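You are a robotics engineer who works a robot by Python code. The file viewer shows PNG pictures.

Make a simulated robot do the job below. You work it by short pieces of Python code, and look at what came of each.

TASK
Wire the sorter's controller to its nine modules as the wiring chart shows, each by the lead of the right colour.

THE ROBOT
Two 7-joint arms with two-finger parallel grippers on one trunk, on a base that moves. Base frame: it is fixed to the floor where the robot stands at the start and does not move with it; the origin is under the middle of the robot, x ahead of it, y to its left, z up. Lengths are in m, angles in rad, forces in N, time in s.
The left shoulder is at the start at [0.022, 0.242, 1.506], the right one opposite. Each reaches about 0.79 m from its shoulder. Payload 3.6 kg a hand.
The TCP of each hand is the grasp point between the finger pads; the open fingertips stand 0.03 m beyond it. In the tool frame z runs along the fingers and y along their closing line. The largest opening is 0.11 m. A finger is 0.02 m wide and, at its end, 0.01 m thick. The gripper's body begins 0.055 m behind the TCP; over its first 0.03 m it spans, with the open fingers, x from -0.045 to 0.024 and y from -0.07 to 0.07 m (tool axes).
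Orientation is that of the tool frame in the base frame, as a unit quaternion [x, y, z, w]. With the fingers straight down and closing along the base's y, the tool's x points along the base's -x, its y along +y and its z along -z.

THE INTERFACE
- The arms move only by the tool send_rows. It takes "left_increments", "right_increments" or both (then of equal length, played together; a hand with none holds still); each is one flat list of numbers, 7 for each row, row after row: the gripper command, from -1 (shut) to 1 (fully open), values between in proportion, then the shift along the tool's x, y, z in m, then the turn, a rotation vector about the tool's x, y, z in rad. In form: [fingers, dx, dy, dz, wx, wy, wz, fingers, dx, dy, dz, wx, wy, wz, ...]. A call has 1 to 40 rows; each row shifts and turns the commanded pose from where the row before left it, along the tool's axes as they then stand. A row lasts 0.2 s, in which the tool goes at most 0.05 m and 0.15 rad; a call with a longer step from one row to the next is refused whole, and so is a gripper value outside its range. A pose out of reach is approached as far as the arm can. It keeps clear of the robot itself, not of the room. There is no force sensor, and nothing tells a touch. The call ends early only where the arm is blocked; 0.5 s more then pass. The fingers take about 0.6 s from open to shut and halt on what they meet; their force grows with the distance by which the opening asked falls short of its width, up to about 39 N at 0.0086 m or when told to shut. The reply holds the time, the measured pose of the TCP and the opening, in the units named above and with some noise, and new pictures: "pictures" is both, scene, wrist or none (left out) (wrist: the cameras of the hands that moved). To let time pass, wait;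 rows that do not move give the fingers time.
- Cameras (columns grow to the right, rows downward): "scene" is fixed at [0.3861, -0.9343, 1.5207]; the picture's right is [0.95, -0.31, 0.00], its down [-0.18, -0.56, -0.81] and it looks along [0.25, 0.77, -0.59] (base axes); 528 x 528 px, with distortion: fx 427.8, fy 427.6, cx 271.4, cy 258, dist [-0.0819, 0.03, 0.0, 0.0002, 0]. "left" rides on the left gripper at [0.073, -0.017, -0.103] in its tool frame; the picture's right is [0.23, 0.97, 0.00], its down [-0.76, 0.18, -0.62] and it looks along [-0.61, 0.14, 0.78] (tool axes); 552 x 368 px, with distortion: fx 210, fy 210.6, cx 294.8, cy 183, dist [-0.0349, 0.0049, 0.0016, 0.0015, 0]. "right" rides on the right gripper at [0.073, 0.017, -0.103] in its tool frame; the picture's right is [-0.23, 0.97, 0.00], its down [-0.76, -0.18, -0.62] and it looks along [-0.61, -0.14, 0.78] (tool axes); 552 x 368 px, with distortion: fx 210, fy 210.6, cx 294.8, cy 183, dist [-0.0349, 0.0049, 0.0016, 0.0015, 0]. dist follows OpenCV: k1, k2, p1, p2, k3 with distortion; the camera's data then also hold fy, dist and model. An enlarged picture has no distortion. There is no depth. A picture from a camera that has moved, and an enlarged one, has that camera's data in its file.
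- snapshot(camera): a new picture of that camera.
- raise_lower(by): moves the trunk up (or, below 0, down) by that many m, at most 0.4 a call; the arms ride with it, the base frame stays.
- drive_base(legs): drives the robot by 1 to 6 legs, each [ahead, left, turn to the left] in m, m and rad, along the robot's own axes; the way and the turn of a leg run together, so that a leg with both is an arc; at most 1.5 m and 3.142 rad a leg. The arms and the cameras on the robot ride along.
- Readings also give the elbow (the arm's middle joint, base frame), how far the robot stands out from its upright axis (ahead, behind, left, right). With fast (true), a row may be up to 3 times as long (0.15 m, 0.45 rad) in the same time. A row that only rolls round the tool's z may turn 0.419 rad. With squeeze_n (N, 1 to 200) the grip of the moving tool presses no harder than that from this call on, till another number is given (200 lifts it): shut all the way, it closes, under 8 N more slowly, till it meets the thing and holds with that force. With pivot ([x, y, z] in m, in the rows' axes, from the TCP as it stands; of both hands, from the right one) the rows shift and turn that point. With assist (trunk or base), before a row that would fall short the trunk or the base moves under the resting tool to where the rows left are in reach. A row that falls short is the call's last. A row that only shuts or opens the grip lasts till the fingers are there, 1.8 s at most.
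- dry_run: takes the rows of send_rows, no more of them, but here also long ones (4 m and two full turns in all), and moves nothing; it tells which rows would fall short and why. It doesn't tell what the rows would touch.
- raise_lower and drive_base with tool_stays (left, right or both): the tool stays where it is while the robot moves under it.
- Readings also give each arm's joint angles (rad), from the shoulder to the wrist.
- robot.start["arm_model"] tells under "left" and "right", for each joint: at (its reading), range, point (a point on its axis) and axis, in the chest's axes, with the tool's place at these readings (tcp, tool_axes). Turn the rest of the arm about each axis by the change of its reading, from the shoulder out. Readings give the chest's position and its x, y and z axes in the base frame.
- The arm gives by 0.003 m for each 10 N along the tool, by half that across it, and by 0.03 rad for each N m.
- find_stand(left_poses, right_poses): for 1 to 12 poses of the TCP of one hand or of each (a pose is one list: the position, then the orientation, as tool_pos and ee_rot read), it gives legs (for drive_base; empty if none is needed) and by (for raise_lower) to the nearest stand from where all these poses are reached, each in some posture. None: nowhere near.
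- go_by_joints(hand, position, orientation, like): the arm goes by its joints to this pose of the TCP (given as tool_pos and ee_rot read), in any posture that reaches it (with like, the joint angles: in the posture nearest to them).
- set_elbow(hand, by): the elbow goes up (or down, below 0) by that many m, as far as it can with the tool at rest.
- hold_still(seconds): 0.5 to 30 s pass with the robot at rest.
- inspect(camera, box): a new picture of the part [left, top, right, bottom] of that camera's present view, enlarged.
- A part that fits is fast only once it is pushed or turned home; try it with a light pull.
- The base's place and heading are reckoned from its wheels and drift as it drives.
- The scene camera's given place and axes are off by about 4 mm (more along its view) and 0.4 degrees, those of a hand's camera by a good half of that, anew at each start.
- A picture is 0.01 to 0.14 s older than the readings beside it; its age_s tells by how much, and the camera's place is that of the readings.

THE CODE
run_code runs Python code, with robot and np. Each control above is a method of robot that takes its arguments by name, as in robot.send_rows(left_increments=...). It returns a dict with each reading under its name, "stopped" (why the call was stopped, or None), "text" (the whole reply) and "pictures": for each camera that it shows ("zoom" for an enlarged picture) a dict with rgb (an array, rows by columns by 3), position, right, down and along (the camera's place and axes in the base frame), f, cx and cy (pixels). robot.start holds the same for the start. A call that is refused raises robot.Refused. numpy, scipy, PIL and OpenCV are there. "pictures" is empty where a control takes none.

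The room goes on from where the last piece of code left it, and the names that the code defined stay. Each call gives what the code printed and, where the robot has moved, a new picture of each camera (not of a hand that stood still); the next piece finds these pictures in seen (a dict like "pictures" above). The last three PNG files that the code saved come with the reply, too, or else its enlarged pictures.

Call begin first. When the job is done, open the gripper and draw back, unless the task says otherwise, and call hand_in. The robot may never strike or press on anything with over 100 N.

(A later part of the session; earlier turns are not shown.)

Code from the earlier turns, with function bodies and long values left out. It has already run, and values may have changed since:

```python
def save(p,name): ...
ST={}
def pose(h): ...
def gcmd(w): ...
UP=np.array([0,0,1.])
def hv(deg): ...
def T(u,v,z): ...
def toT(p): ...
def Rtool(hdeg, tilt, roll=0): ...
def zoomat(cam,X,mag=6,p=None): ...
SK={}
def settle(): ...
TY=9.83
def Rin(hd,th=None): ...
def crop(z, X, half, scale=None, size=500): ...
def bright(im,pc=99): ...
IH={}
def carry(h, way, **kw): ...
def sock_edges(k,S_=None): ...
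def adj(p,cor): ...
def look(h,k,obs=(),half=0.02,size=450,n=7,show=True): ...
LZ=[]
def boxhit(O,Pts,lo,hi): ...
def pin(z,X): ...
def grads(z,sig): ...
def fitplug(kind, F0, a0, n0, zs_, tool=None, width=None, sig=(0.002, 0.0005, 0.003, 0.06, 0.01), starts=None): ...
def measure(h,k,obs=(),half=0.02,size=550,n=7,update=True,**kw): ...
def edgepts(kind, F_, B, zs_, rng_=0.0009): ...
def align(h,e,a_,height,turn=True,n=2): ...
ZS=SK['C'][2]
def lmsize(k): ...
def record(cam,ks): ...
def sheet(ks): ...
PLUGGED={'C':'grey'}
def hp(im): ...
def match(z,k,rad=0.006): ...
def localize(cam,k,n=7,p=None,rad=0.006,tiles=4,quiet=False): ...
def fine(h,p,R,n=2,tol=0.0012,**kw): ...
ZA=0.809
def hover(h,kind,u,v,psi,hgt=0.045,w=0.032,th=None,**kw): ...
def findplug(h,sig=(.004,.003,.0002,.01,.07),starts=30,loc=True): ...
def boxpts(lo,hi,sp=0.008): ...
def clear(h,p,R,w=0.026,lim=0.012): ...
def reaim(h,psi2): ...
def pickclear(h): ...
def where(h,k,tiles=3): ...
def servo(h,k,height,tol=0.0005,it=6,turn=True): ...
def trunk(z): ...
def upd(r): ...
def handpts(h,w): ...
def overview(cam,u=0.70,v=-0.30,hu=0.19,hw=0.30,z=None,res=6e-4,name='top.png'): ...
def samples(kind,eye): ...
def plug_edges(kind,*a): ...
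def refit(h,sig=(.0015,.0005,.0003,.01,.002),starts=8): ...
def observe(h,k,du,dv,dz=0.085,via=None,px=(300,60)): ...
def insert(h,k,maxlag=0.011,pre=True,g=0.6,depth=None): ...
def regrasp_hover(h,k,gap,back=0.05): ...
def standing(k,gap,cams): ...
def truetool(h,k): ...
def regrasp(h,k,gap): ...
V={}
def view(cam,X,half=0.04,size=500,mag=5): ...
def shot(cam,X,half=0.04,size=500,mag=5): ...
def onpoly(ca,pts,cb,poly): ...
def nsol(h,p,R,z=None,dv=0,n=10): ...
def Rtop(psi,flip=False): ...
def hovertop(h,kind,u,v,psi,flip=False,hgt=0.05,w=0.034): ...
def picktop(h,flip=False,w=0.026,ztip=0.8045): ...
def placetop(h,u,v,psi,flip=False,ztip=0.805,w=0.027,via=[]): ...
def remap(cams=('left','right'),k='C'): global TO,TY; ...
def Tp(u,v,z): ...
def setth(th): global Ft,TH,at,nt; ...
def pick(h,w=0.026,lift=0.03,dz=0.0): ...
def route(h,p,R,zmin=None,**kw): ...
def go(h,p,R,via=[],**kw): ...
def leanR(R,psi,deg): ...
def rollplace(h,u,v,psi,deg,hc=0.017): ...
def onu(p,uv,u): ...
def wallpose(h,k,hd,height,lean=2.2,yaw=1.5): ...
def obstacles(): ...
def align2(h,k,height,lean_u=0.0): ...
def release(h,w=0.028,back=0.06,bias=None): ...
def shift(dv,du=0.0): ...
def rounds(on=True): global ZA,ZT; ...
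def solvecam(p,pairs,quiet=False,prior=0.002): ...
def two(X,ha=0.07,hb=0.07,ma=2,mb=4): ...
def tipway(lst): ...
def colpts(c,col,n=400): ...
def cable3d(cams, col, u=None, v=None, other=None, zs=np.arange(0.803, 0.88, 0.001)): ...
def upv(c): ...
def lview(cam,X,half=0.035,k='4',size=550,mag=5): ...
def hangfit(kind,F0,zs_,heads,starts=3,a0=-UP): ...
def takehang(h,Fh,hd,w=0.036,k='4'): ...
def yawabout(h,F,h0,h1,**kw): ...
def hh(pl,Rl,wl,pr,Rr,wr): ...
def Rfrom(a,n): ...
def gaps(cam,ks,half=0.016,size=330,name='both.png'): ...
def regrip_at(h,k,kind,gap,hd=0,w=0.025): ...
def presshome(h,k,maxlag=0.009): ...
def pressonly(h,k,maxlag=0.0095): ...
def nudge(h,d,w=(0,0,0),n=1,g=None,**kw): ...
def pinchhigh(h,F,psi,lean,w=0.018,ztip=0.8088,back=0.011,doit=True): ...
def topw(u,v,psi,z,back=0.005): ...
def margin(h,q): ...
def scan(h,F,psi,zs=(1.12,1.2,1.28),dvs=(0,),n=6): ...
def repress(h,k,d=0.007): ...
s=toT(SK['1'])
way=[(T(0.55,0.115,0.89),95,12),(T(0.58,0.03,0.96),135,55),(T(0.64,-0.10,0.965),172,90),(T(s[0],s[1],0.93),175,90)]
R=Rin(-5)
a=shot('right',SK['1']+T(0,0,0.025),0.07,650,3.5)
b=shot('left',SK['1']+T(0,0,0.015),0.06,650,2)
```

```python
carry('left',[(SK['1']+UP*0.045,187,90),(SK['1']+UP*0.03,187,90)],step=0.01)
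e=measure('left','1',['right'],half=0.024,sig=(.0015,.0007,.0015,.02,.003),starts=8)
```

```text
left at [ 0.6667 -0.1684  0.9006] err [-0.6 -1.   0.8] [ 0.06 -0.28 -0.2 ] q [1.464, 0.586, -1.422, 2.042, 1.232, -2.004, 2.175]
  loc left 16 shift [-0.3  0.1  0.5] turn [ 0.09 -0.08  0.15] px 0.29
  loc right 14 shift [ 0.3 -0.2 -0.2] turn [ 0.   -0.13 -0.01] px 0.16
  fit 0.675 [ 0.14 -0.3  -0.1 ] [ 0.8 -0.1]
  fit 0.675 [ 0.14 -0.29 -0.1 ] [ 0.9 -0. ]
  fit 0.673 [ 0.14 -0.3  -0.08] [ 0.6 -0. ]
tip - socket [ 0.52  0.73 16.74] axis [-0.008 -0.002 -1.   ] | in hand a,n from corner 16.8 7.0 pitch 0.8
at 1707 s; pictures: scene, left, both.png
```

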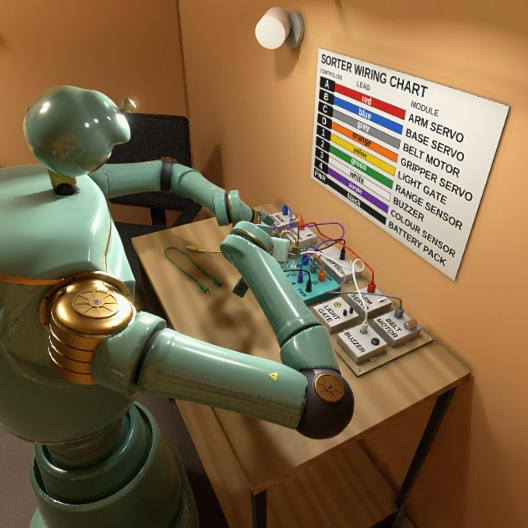

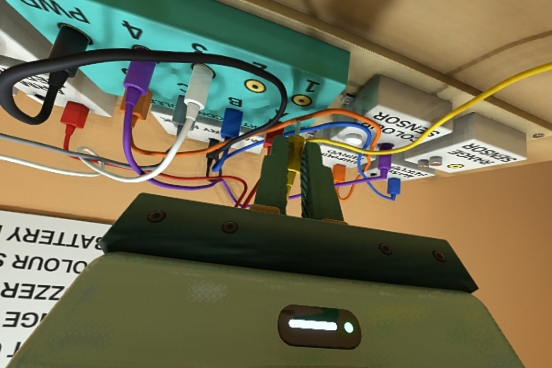

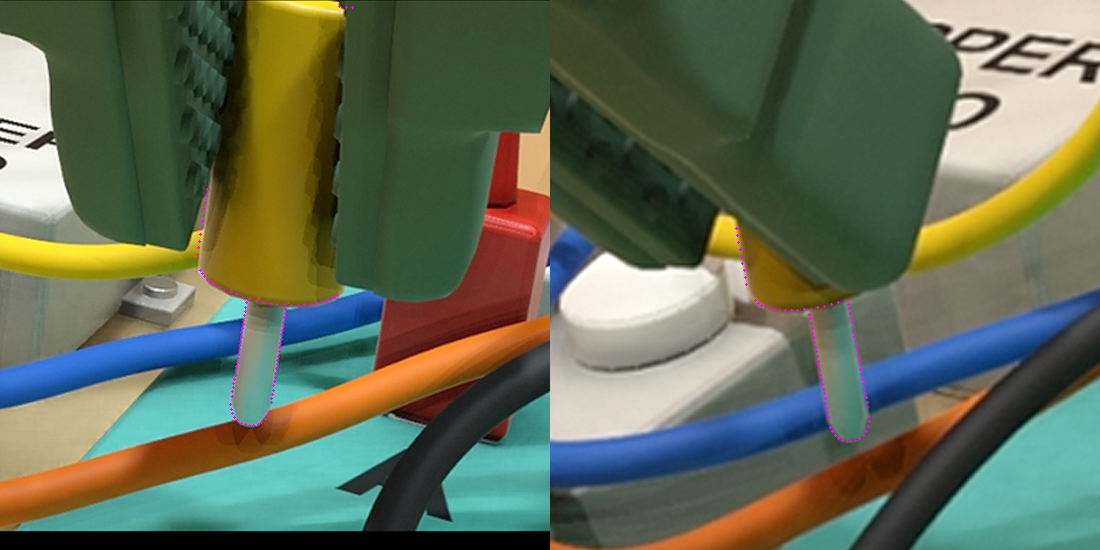

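```python
P=onpoly(LZ[0],[(60,487),(150,455),(250,428),(330,402),(420,365),(500,338)],LZ[1],[(0,545),(60,560),(130,550),(190,522),(260,488),(330,452),(400,412),(450,385),(550,330)])
print([ (toT(x-SK['1'])*1000).round(1).tolist() for x in P])
```

```text
(60, 487) [ 0.683 -0.15   0.846] 0.0
(150, 455) [ 0.69  -0.155  0.847] 0.0
(250, 428) [ 0.694 -0.163  0.851] 0.0
(330, 402) [ 0.698 -0.17   0.854] 0.0
(420, 365) [ 0.706 -0.176  0.856] 0.0
(500, 338) [ 0.701 -0.184  0.862] 0.0011
[[-4.4, 15.5, 8.5], [2.7, 9.8, 9.9], [6.2, 1.8, 13.4], [10.1, -4.5, 16.1], [18.5, -10.9, 18.2], [13.0, -18.7, 24.1]]
at 1707 s; pictures: none, as the robot has not moved
```

```python
e,a_,n_=where('left','1');dirn=hv(TY+38)
nudge('left',-e*[1,1,0]-dirn*0.004,n=2);nudge('left',UP*(0.0045-e[2]),n=3);settle()
e=where('left','1')[0];print((toT(e)*1000).round(1))
nudge('left',dirn*0.028+UP*(0.0045-e[2]),n=7);settle();settle();settle();print((toT(where('left','1')[0])*1000).round(1))
nudge('left',-dirn*0.024+UP*0.002,n=6);settle();settle()
e=measure('left','1',['right'],half=0.028,sig=(.0007,.0004,.0007,.01,.002),starts=4,update=False)
```

```text
[-3.  -2.5  3.6]
[18.8 14.5  4.8]
  loc left 14 shift [-0.1  0.  -0.6] turn [ 0.04 -0.13  0.07] px 0.3
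  loc right 14 shift [ 0.2 -0.2 -0.3] turn [ 0.01 -0.14 -0.01] px 0.19
  fit 0.496 [0.13 0.06 0.13] [-0. -0.]
  fit 0.496 [0.17 0.07 0.1 ] [-0.2  0. ]
  fit 0.495 [0.13 0.06 0.13] [ 0.1 -0. ]
tip - socket [-0.12 -0.97  7.02] axis [-0.009 -0.    -1.   ] | in hand a,n from corner 16.9 7.2 pitch 0.8
at 1719 s; pictures: scene, left, both.png
```

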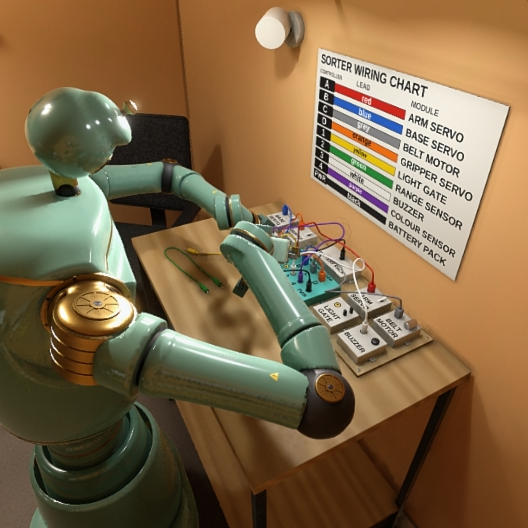

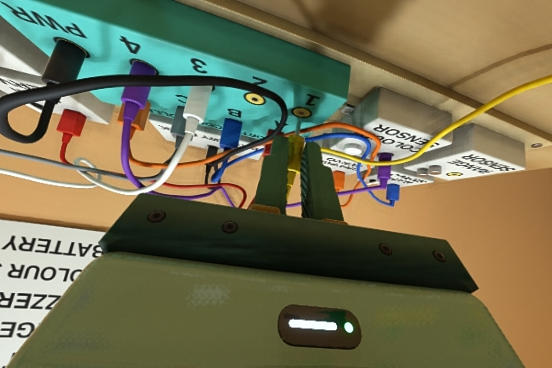

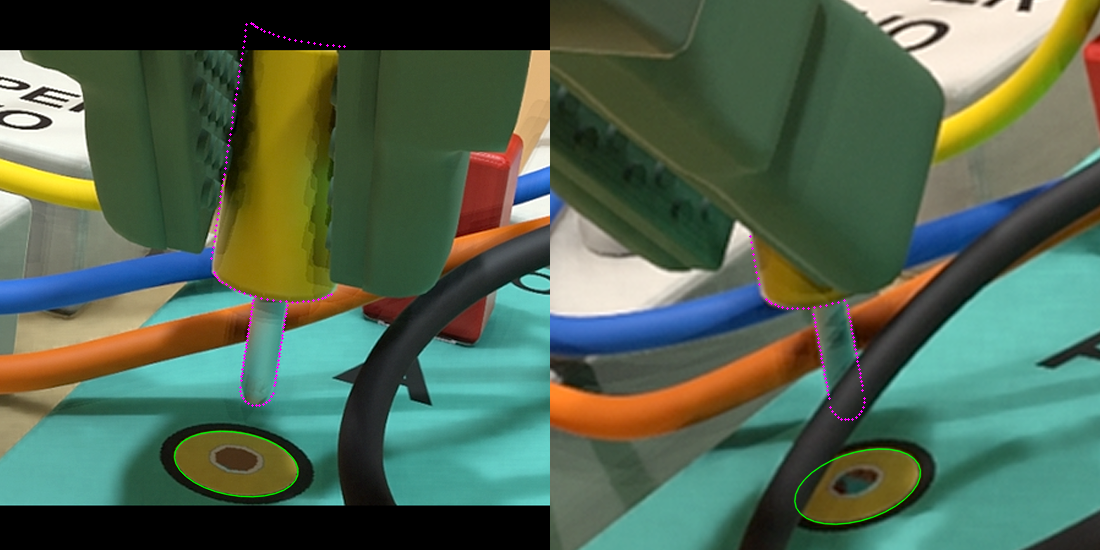

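```python
P=onpoly(LZ[0],[(20,372),(100,358),(160,340),(220,322),(310,308),(350,297)],LZ[1],[(0,405),(60,422),(130,412),(190,382),(250,345),(310,318),(370,283),(420,262)])
print([ (toT(x-SK['1'])*1000).round(1).tolist() for x in P])
Pk=onpoly(LZ[0],[(365,490),(362,430),(378,370),(410,318),(460,275),(530,243)],LZ[1],[(215,545),(245,475),(285,410),(340,345),(400,275),(470,220),(545,180)])
print([ (toT(x-SK['1'])*1000).round(1).tolist() for x in Pk])
```

```text
(20, 372) [ 0.671 -0.147  0.85 ] 0.0
(100, 358) [ 0.656 -0.16   0.861] 0.0
(160, 340) [ 0.691 -0.154  0.847] 0.0
(220, 322) [ 0.695 -0.159  0.849] 0.0
(310, 308) [ 0.693 -0.169  0.854] 0.0
(350, 297) [ 0.693 -0.173  0.856] 0.0
[[-17.1, 18.0, 12.2], [-31.8, 4.6, 23.5], [3.0, 11.1, 9.4], [7.5, 6.1, 11.1], [5.0, -4.1, 16.5], [5.7, -8.0, 18.4]]
(365, 490) [ 0.662 -0.183  0.853] 0.0
(362, 430) [ 0.669 -0.181  0.854] 0.0
(378, 370) [ 0.678 -0.18   0.856] 0.0
(410, 318) [ 0.686 -0.181  0.858] 0.0
(460, 275) [ 0.693 -0.184  0.861] 0.0
(530, 243) [ 0.699 -0.19   0.864] 0.0
[[-25.9, -18.0, 15.5], [-18.3, -15.6, 16.8], [-9.5, -14.7, 18.5], [-1.5, -15.6, 20.9], [5.4, -18.9, 23.9], [11.6, -24.7, 26.8]]
at 1719 s; pictures: none, as the robot has not moved
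```

```python
R=Rin(20);p=SK['1']-R@IH['left'][1]
print(clear('left',p,R,0.021,0.015),hh(p,R,0.02,*pose('right'),0.11),hh(p-R[:,2]*0.09,R,0.02,*pose('right'),0.11))
nudge('right',T(-0.005,-0.05,0.0),n=3);settle()
print(hh(p,R,0.02,*pose('right'),0.11))
carry('left',[(SK['1']+UP*0.023,200,90)],step=0.006)
ok=insert('left','1',depth=0.0065);print(ok)
_=look('left','1',['right'],half=0.024)
```

```text
[('fing', 'ctrl', np.float64(4.8))] (0.8, 'wrist', 'fing') (0.7, 'body', 'fing')
(37.4, 'wrist', 'fing')
left at [ 0.67   -0.1694  0.8924] err [ 0.9  3.1 -0.5] [ 0.11 -0.05 -0.  ] q [1.489, 0.487, -1.454, 1.955, 1.381, -2.239, 2.508]
[('pre', [-0.6, -0.4, 8.4], [-0.007, 0.003]), (0.0, [0.0, 0.7, 5.7]), (0.0, [-0.2, 0.2, 0.9]), (0.9, [-0.5, -0.2, -1.2]), (1.2, [0.0, 0.1, -3.9]), (1.2, [0.1, 0.0, -5.9])]
True
  loc left 14 shift [-0.   0.2 -0.4] turn [ 0.08 -0.05  0.19] px 0.14
tip - socket [ 0.07 -0.01 -5.87] axis [-0.006  0.007 -1.   ] n [-0.939 -0.345  0.003]
  loc right 16 shift [ 0.6 -0.5  0.1] turn [-0.01 -0.11  0.08] px 0.19
at 1730 s; pictures: scene, right, left, both.png
```

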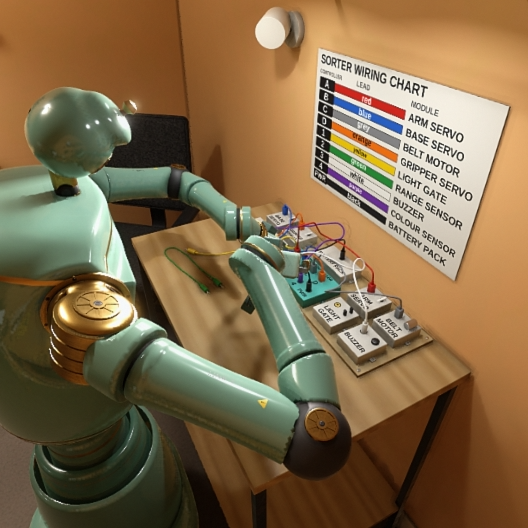

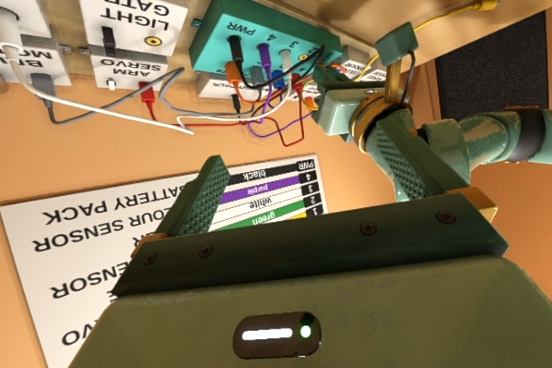

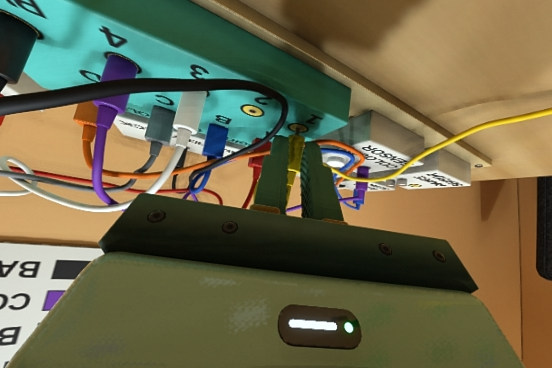

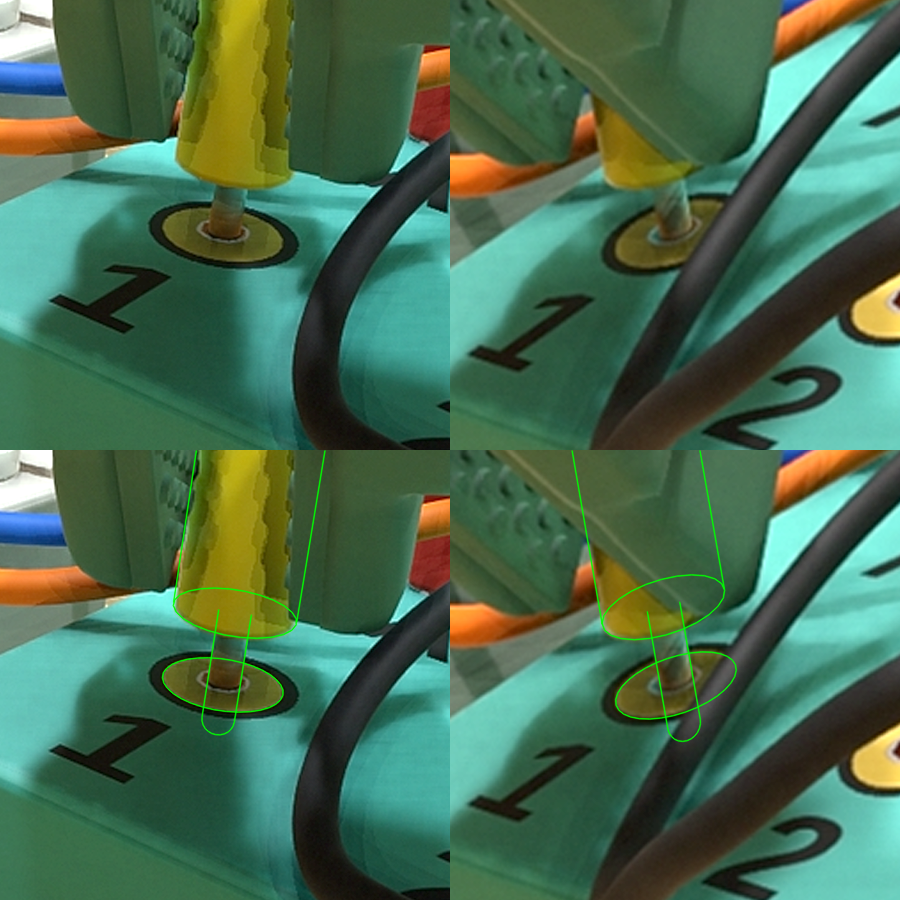

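```python
ok=insert('left','1',pre=False);print(ok)
if ok: repress('left','1')
_=look('left','1',['right'])
```

```text
[(2.0, [0.1, 0.0, -7.8]), (4.5, [0.0, -0.0, -9.3]), (4.1, [0.1, 0.0, -13.8]), (6.1, [0.2, 0.0, -13.8]), (8.1, [0.2, 0.0, -13.8])]
lag 8.1 deepest -13.77 under a light pull [ -0.06   0.01 -13.72]
True
repress [-13.72 -13.75 -13.76]
  loc left 10 shift [-0.5 -0.   0.5] turn [0.02 0.03 0.17] px 0.21
tip - socket [  0.04   0.01 -13.76] axis [-0.004  0.003 -1.   ] n [-0.939 -0.343  0.003]
  loc right 13 shift [ 0.6 -0.6  0. ] turn [-0.01 -0.11  0.08] px 0.19
at 1741 s; pictures: scene, left, both.png
```

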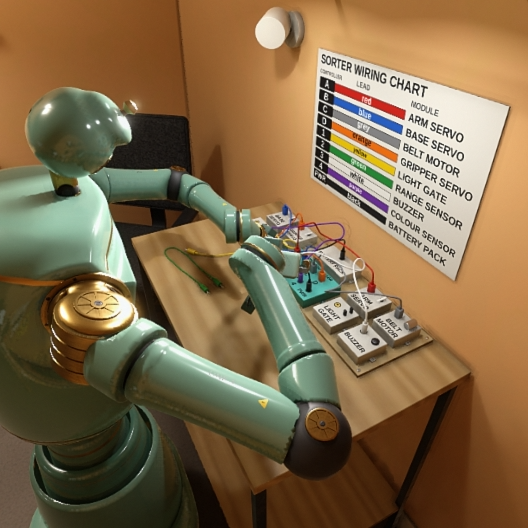

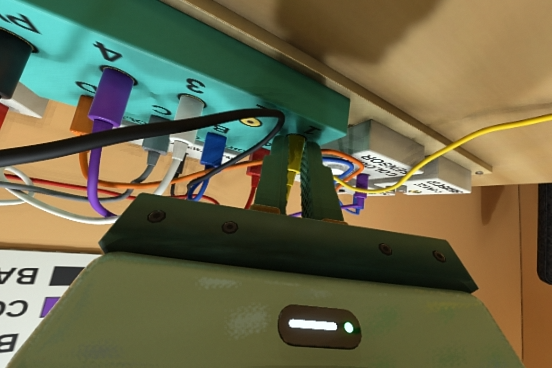

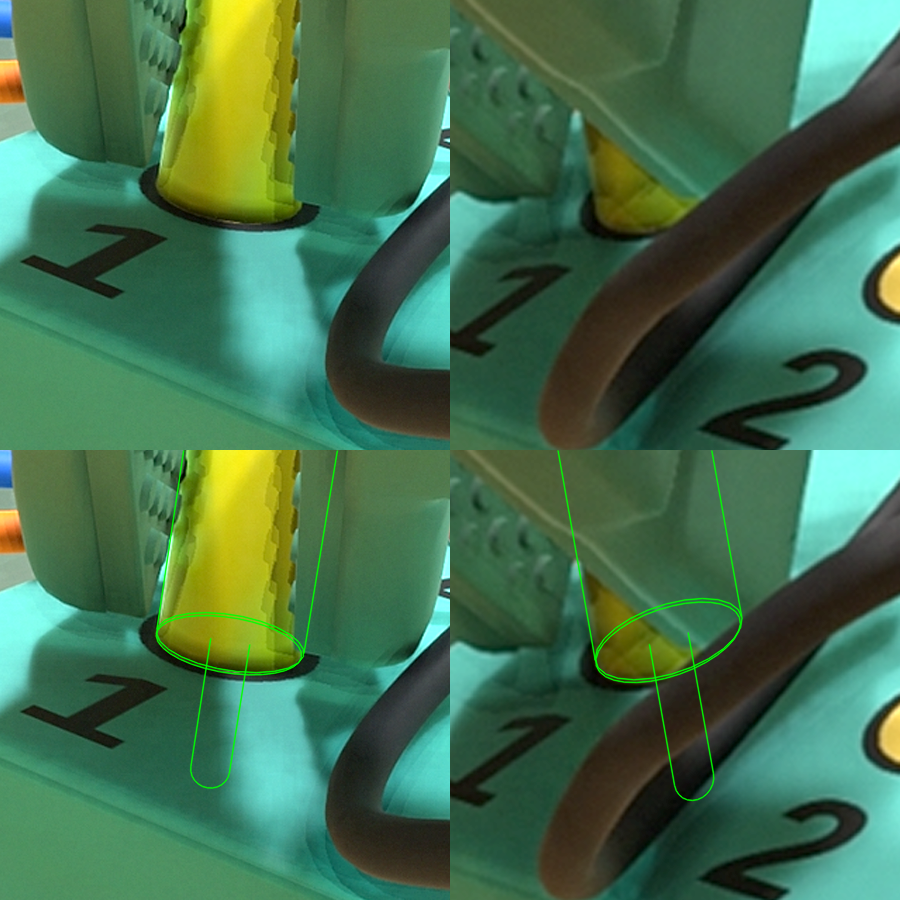

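```python
go('right',T(0.56,-0.56,1.04),Rtool(50,35));settle()
release('left',0.020,back=0.09);PLUGGED['1']='yellow'
go('left',T(0.57,-0.10,1.02),Rtool(-20,25));settle()
trunk(1.25)
_=route('left',T(0.55,0.0,1.02),Rtool(-60,0),g=gcmd(0.06))
overview('left',u=0.56,v=-0.02,hu=0.16,hw=0.20,z=0.807,res=0.0004,name='top.png')
```

```text
right at [ 0.559  -0.56    1.0376] err [-1.  -0.1 -2.4] [ 0.13 -0.25  0.03] q [1.681, 1.367, -1.121, 2.208, 2.197, -1.466, 0.386]
left at [ 0.5703 -0.1002  1.0179] err [ 0.3 -0.2 -2.1] [-0.06 -0.39 -0.29] q [1.669, 0.96, -1.1, 2.316, 2.066, -2.023, 1.644]
chest [ 0.1423 -0.2817  1.2489]
left at [ 0.551  -0.0001  1.0189] err [ 1.   0.1 -1.1] [-0.3  -0.11  0.01] q [1.267, 1.026, -1.19, 1.941, 2.086, -2.054, 0.539]
at 1758 s; pictures: scene, right, left, top.png
```

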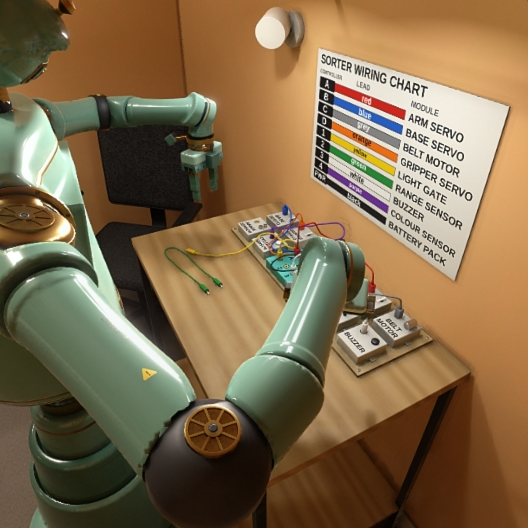

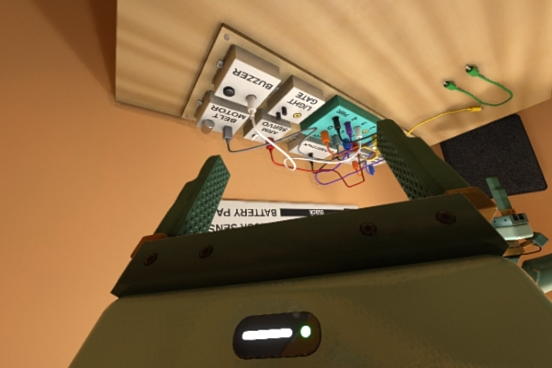

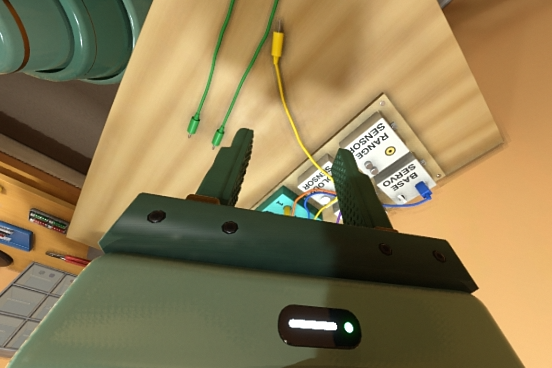

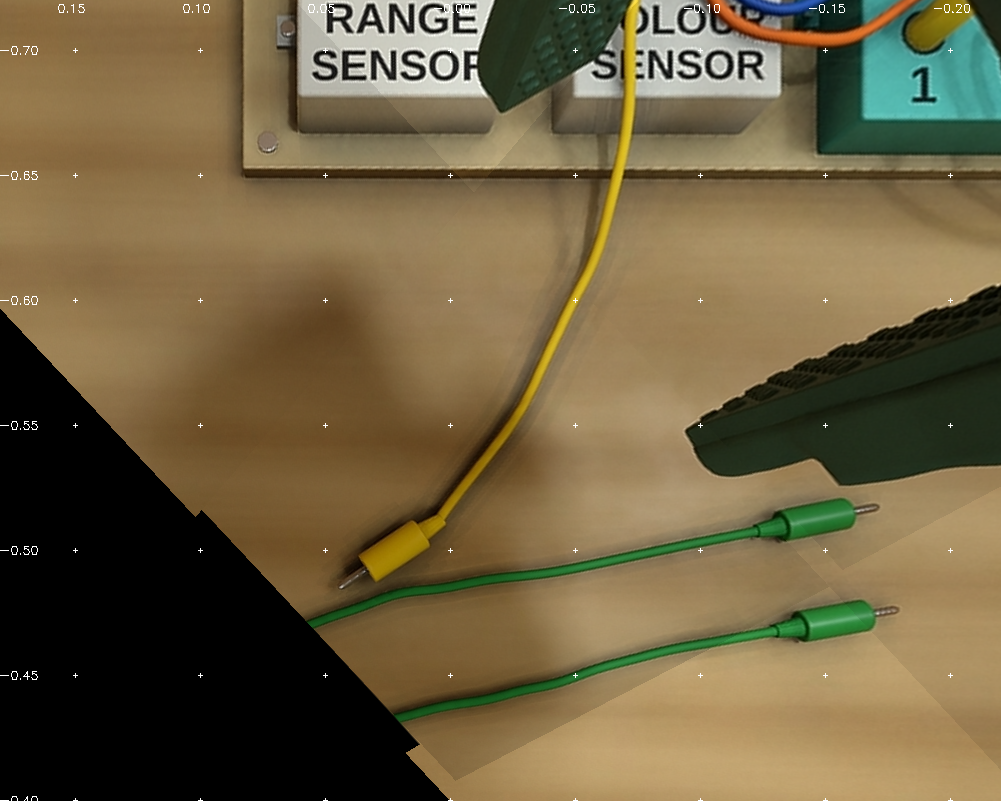

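```python
R=Rtool(-78,0);p=T(0.5085,-0.020,0.8028+0.03)
go('left',p+UP*0.03,R,g=gcmd(0.0));settle()
go('left',p+UP*0.010,R,step=0.008);settle()
p0,R0=truetool('left','range');print((toT(p-p0)*1000).round(1));nudge('left',p-p0,n=3);settle()
p0,R0=truetool('left','range');print((toT(p-p0)*1000).round(1))
nudge('left',T(-0.027,-0.003,0),n=6);settle();nudge('left',T(0.006,0,0.0),n=2);nudge('left',UP*0.06,n=5);settle()
print(scan('left',T(0.494,0.033,ZA),120,zs=(1.18,1.25,1.3)))
overview('left',u=0.50,v=0.0,hu=0.07,hw=0.10,z=0.807,res=0.0003,name='top.png')
```

```text
left at [ 0.5092 -0.0229  0.8618] err [ 1.2 -2.7 -1. ] [0.06 0.09 0.19] q [0.878, 0.953, -1.222, 1.922, 1.574, -1.717, 0.119]
left at [ 0.5084 -0.0187  0.8443] err [-0.3  1.3  1.5] [ 0.13  0.19 -0.48] q [0.843, 0.942, -1.223, 1.878, 1.525, -1.667, 0.065]
FEW LANDMARKS left ['range_1']
[ -0.2  -2.2 -11.7]
FEW LANDMARKS left []
[ 0.7 -1.7  0.5]
([(0.36, 1.25, 0, [1.1, 0.5, -1.7, 1.3, 2.1, -2.5, 0.9]), (0.14, 1.3, 0, [0.8, 0.3, -1.1, 1.1, 1.7, -2.7, 0.8]), (0.08, 1.18, 0, [1.3, 0.6, -1.7, 1.6, 2.5, -2.8, 1.3])], [('fing', 'table', np.float64(1.4))])
at 1768 s; pictures: scene, left, top.png
```

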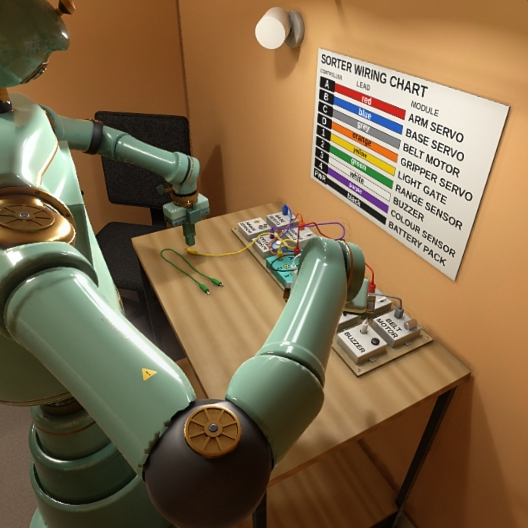

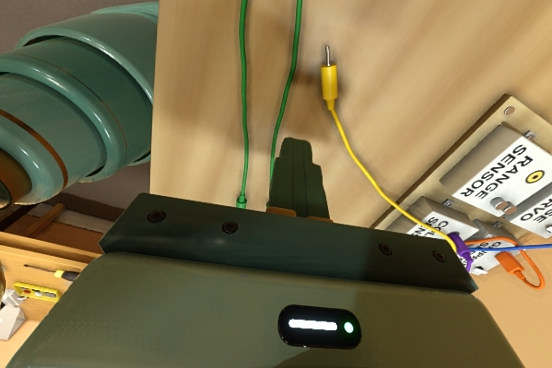

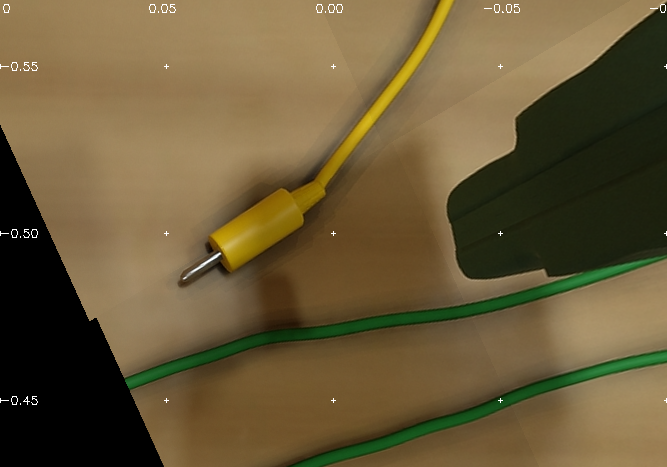

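```python
print(hover('left','jack',0.493,0.034,121,hgt=0.05,w=0.026))
print(pickclear('left'),ST['left_joint angles'])
```

```text
left at [0.5066 0.0059 0.878 ] err [-1.6 -2.4 -0.6] [ 0.31 -0.14 -0.  ] q [1.41, 0.525, -1.991, 1.477, 2.278, -2.347, 0.925]
  fit 0.669 [-0.82 -0.48 -0.09] [-0.1  2.6]
  fit 0.669 [-0.84 -0.48 -0.05] [-0.   2.5]
  fit 0.669 [-0.84 -0.49 -0.11] [-0.2  2.5]
plug [0.4938 0.0335 0.8077] 123.6
True
[('fing', 'table', np.float64(1.4))] [1.41, 0.527, -1.99, 1.48, 2.276, -2.347, 0.925]
at 1772 s; pictures: scene, left, plug.png
```

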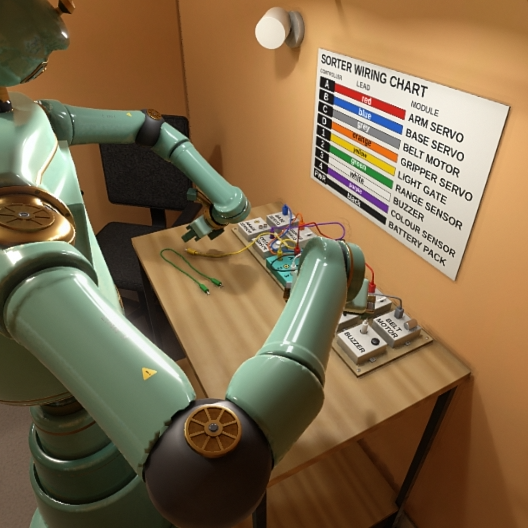

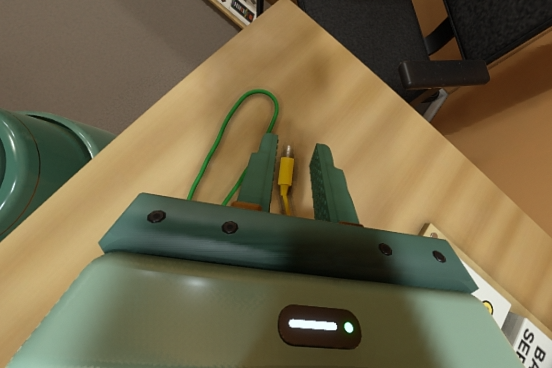

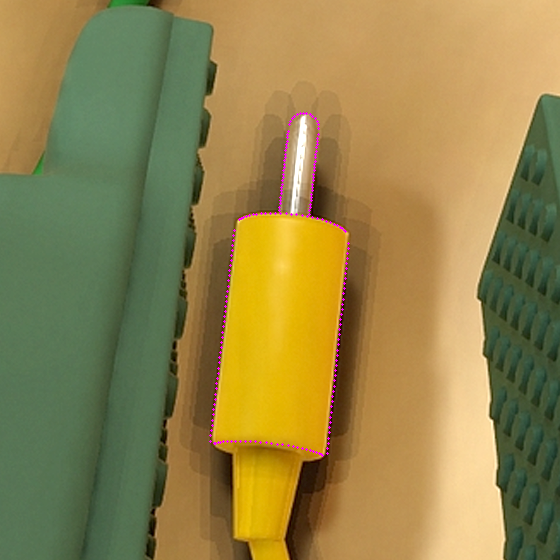

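```python
pick('left',w=0.025)
way=[(T(0.51,0.02,0.90),126,12),(T(0.58,-0.06,1.02),145,55),(T(0.66,-0.17,1.11),160,90),(T(0.69,-0.31,1.07),150,90)]
print(carry('left',way,test=True)[:300])
carry('left',way,step=0.03)
trunk(1.12)
_=observe('right','light',-0.14,-0.28,0.16)
X=SK['light']+UP*0.04
V['right']=lview('right',X,0.09,'light',650,3);V['scene']=upv(crop(zoomat('scene',X,4),X,0.11,size=650));save(np.hstack([bright(V[c]['rgb']) for c in('right','scene')]),'both.png')
```

```text
left at [0.5132 0.0076 0.8489] err [1.4 1.2 2.3] [-0.05  0.07  0.09] q [1.323, 0.487, -1.953, 1.333, 2.211, -2.299, 0.85]
FEW LANDMARKS left []
corner z 0.7998 off [ 0.9 -0.2 -0. ]
width 0.0111 0.011
  fit 0.558 [ 0.58  0.53 -0.27] [-0.8  0. ]
  fit 0.557 [0.44 0.57 0.03] [-0.7 -0. ]
  fit 0.553 [0.43 0.58 0.05] [-0.7 -0.1]
in hand a,y,n [17.3 -0.5  7.7]
every row is in reach
left at [ 0.6746 -0.2973  1.1045] err [1.1 2.5 1.6] [-0.08 -0.12  0.4 ] q [1.525, 0.37, -1.395, 1.696, 1.314, -1.435, 1.292]
chest [ 0.1815 -0.2832  1.1208]
right at [ 0.6517 -0.5662  0.9987] err [ 0.5 -1.8 -3.1] [-0.22  0.14 -0.21] q [1.367, 1.22, -1.086, 1.761, 2.417, -1.086, -0.539]
  loc right 15 shift [ 1.4  0.3 -1.8] turn [ 0.15 -0.15  0.14] px 0.17
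at 1791 s; pictures: scene, right, left, held.png, both.png
```

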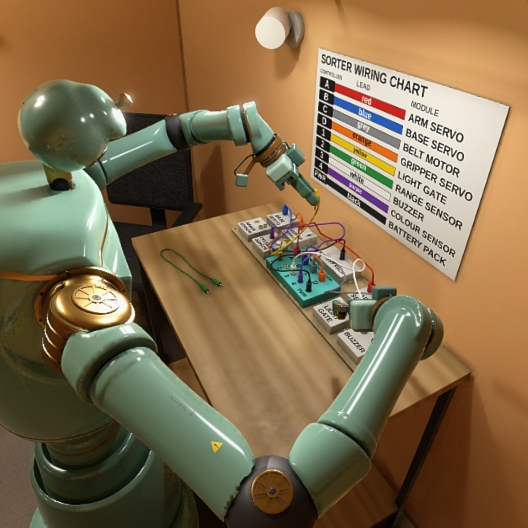

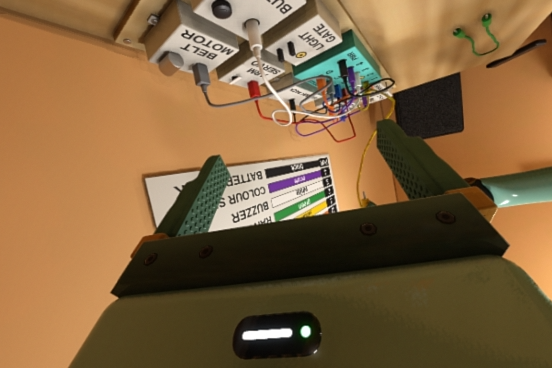

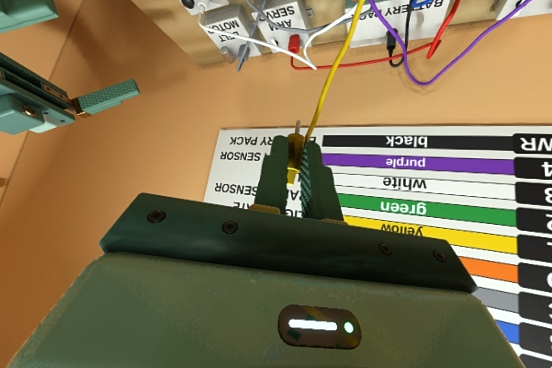

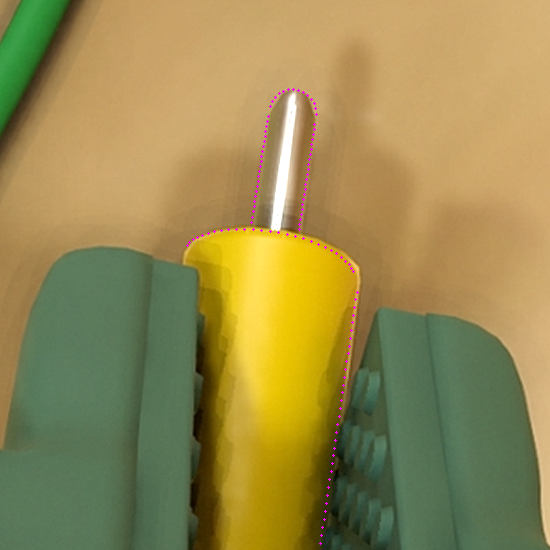

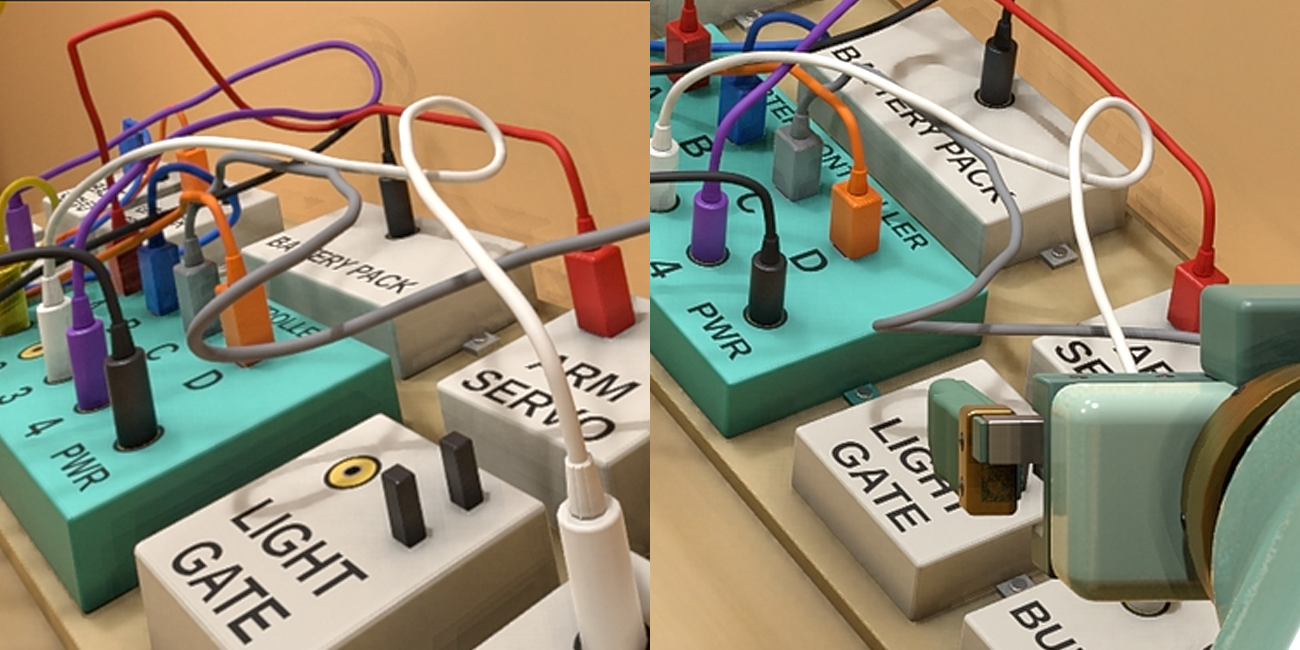

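```python
s=toT(SK['light']);Ft_=IH['left'][1]
for hd in(-10,-20,-30):
    R=Rin(hd);print(hd,[clear('left',T(u,s[1],z)-R@Ft_,R,0.021,0.014) for u,z in[(0.655,ZS+0.028),(0.69,ZS+0.028),(s[0],ZS)]],hh(T(0.655,s[1],ZS+0.1)-R@Ft_,R,0.02,*pose('right'),0.11))
    way=[(T(0.655,-0.375,0.98),180+hd,90),(T(0.655,s[1],ZS+0.028),180+hd,90),(T(s[0],s[1],ZS+0.028),180+hd,90)]
    print('   ',carry('left',way+[(SK['light']-UP*0.01,180+hd,90)],test=True)[:150])
```

```text
-10 [[], [], [('fing', 'lightknob', np.float64(4.5)), ('fing', 'lightm', np.float64(5.3))]] (75.9, 'body', 'fing')
    every row is in reach
-20 [[], [], [('fing', 'lightknob', np.float64(4.4)), ('fing', 'lightm', np.float64(5.3))]] (86.1, 'body', 'fing')
    every row is in reach
-30 [[], [], [('fing', 'lightknob', np.float64(4.9)), ('fing', 'lightm', np.float64(5.3))]] (96.1, 'body', 'fing')
    every row is in reach
at 1791 s; pictures: scene
```

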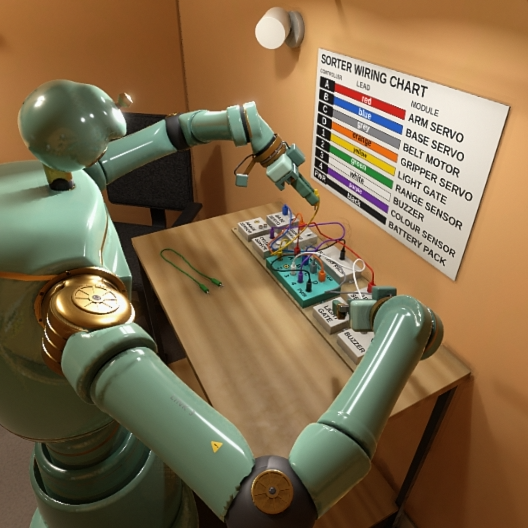

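```python
hd=-18
carry('left',[(T(0.655,-0.37,0.98),180+hd,90),(T(0.655,s[1],ZS+0.05),180+hd,90)],step=0.02)
a=shot('right',T(0.69,-0.33,0.89),0.13,650,2)
carry('left',[(T(0.66,s[1],ZS+0.029),180+hd,90),(T(s[0],s[1],ZS+0.029),180+hd,90)],step=0.008)
b=shot('right',T(0.70,-0.37,0.88),0.10,650,2.5);save(np.hstack([a,b]),'a.png')
e=measure('left','light',['right'],half=0.022,sig=(.0015,.0007,.0015,.02,.003),starts=8)
```

```text
left at [ 0.6361 -0.3836  0.9201] err [-0.1 -0.2 -0.3] [ 0.07  0.29 -0.29] q [1.66, 0.075, -1.618, 1.724, 1.229, -1.682, 1.95]
left at [ 0.7028 -0.3867  0.9006] err [ 1.4 -3.   1.2] [-0.17 -0.16  0.25] q [1.613, 0.047, -1.599, 1.456, 1.131, -1.47, 1.698]
  loc left 11 shift [0.3 0.6 0.3] turn [-0.  -0.1  0.2] px 0.23
  loc right 12 shift [ 1.4  0.3 -1.6] turn [ 0.13 -0.13  0.13] px 0.19
  fit 0.683 [-0.05 -0.27  0.16] [-0.2 -0.2]
  fit 0.682 [ 0.03 -0.26  0.15] [ 0.  -0.1]
  fit 0.679 [ 0.01 -0.26  0.19] [-0.1 -0. ]
tip - socket [ 1.19 -1.71 17.06] axis [ 0.019 -0.006 -1.   ] | in hand a,n from corner 17.2 7.8 pitch -1.0
at 1798 s; pictures: scene, left, a.png, both.png
```

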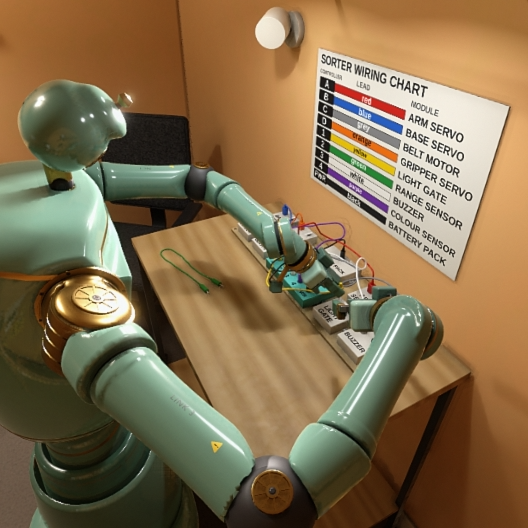

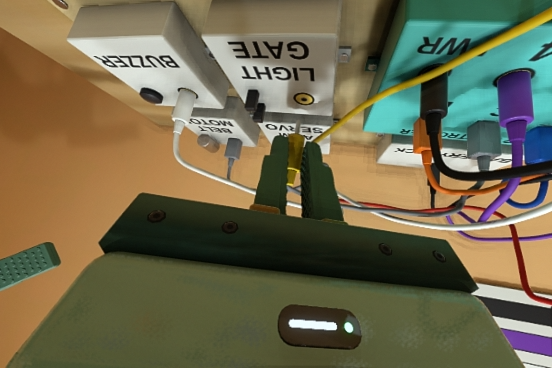

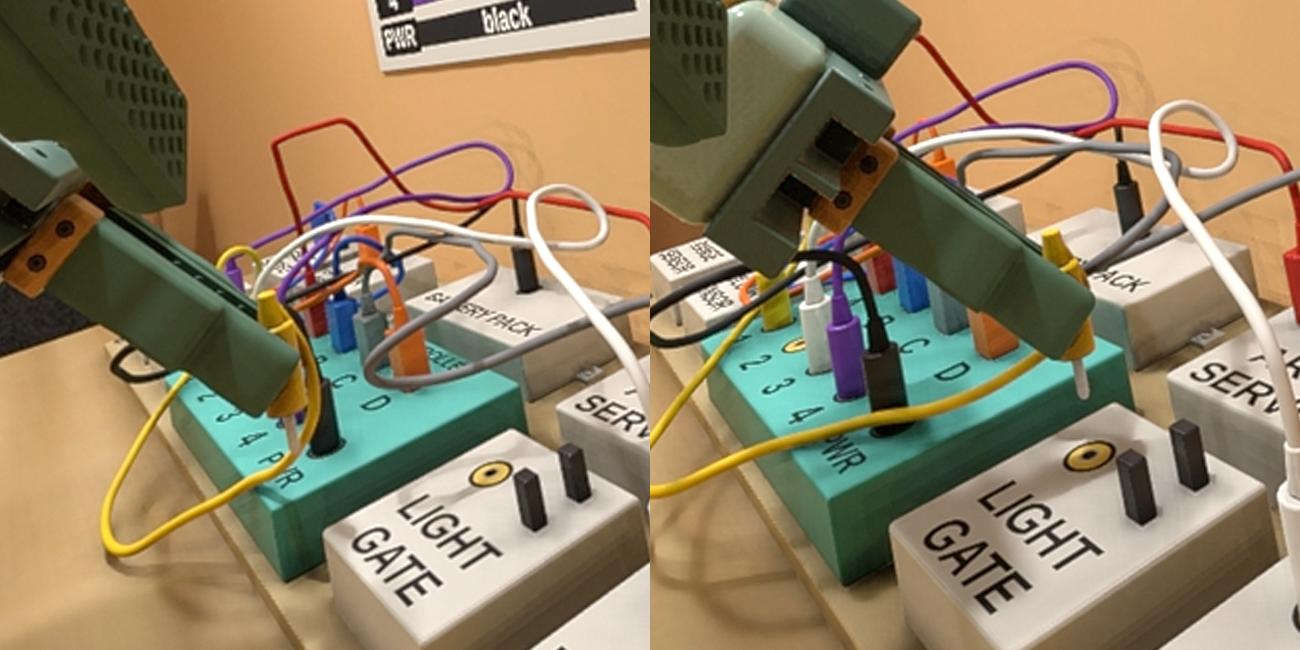

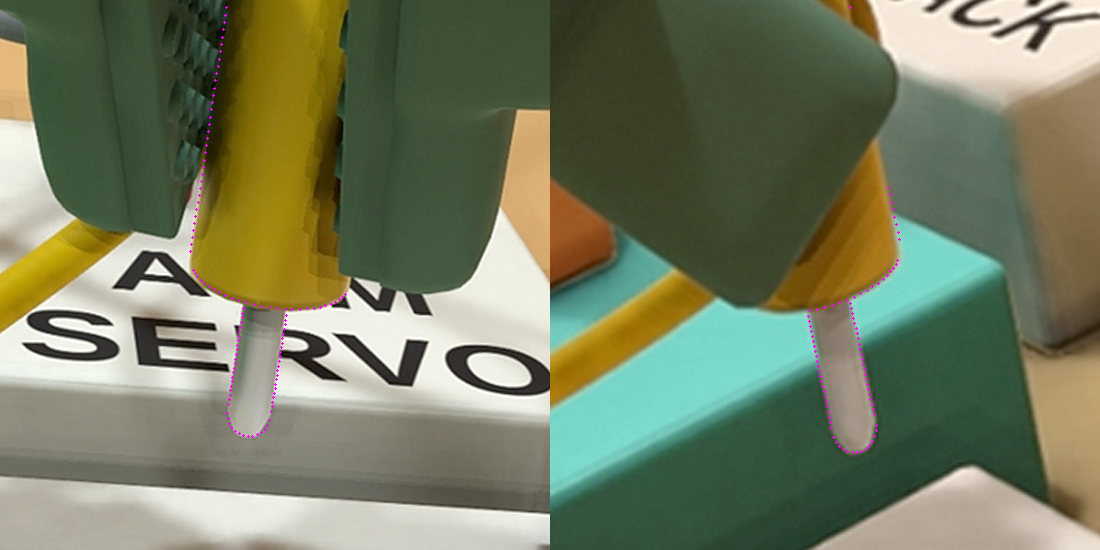

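```python
ok=insert('left','light',depth=0.0068);print(ok)
_=look('left','light',['right'],half=0.024)
```

```text
[('pre', [-0.6, 0.2, 7.2], [0.005, 0.0]), (0.0, [0.3, -0.1, 3.4]), (0.0, [0.4, -0.2, 1.1]), (0.6, [-0.0, 0.7, -1.3]), (1.1, [-0.0, 0.0, -3.8]), (1.1, [-0.1, 0.0, -5.8]), (1.1, [-0.1, 0.0, -6.8])]
True
  loc left 9 shift [-0.2  0.9 -0.2] turn [ 0.02 -0.05  0.09] px 0.26
tip - socket [-0.04 -0.01 -6.78] axis [-0.     0.002 -1.   ] n [-0.953  0.302  0.001]
  loc right 12 shift [ 1.4  0.3 -1.7] turn [ 0.15 -0.14  0.14] px 0.15
at 1807 s; pictures: scene, left, both.png
```

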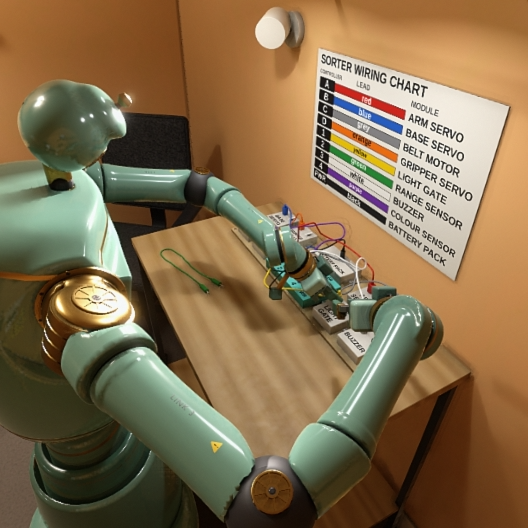

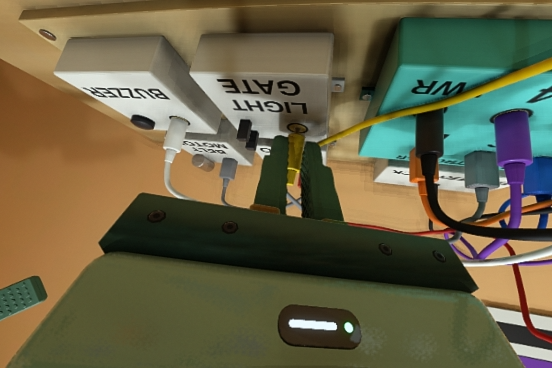

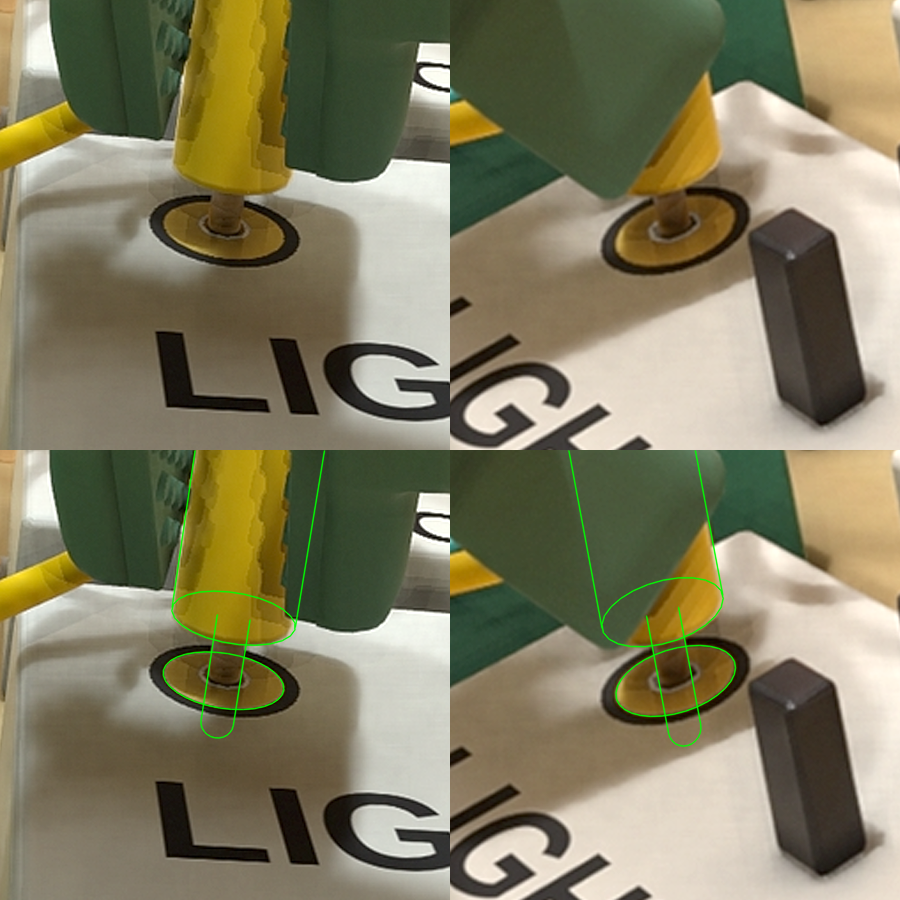

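```python
ok=insert('left','light',pre=False);print(ok)
if ok: repress('left','light')
_=look('left','light',['right'])
if ok:
    release('left',0.019,back=0.08);PLUGGED['light']='yellow'
    save(shot('right',T(0.70,-0.35,0.87),0.11,700,2.3),'a.png')
```

```text
[(2.7, [-0.1, -0.0, -8.1]), (3.1, [-0.0, -0.0, -11.7]), (4.4, [-0.0, -0.1, -13.7]), (6.4, [0.0, -0.1, -13.7]), (8.4, [0.1, -0.1, -13.7])]
lag 8.4 deepest -13.73 under a light pull [ -0.07  -0.06 -13.65]
True
repress [-13.61 -13.72 -13.71]
  loc left 8 shift [ 0.6  1.  -0.5] turn [-0.08 -0.07  0.16] px 0.29
tip - socket [ -0.05  -0.08 -13.71] axis [ 0.004 -0.001 -1.   ] n [-0.953  0.304 -0.004]
  loc right 12 shift [ 1.5  0.2 -1.8] turn [ 0.16 -0.14  0.15] px 0.15
at 1824 s; pictures: scene, left, both.png, a.png
```

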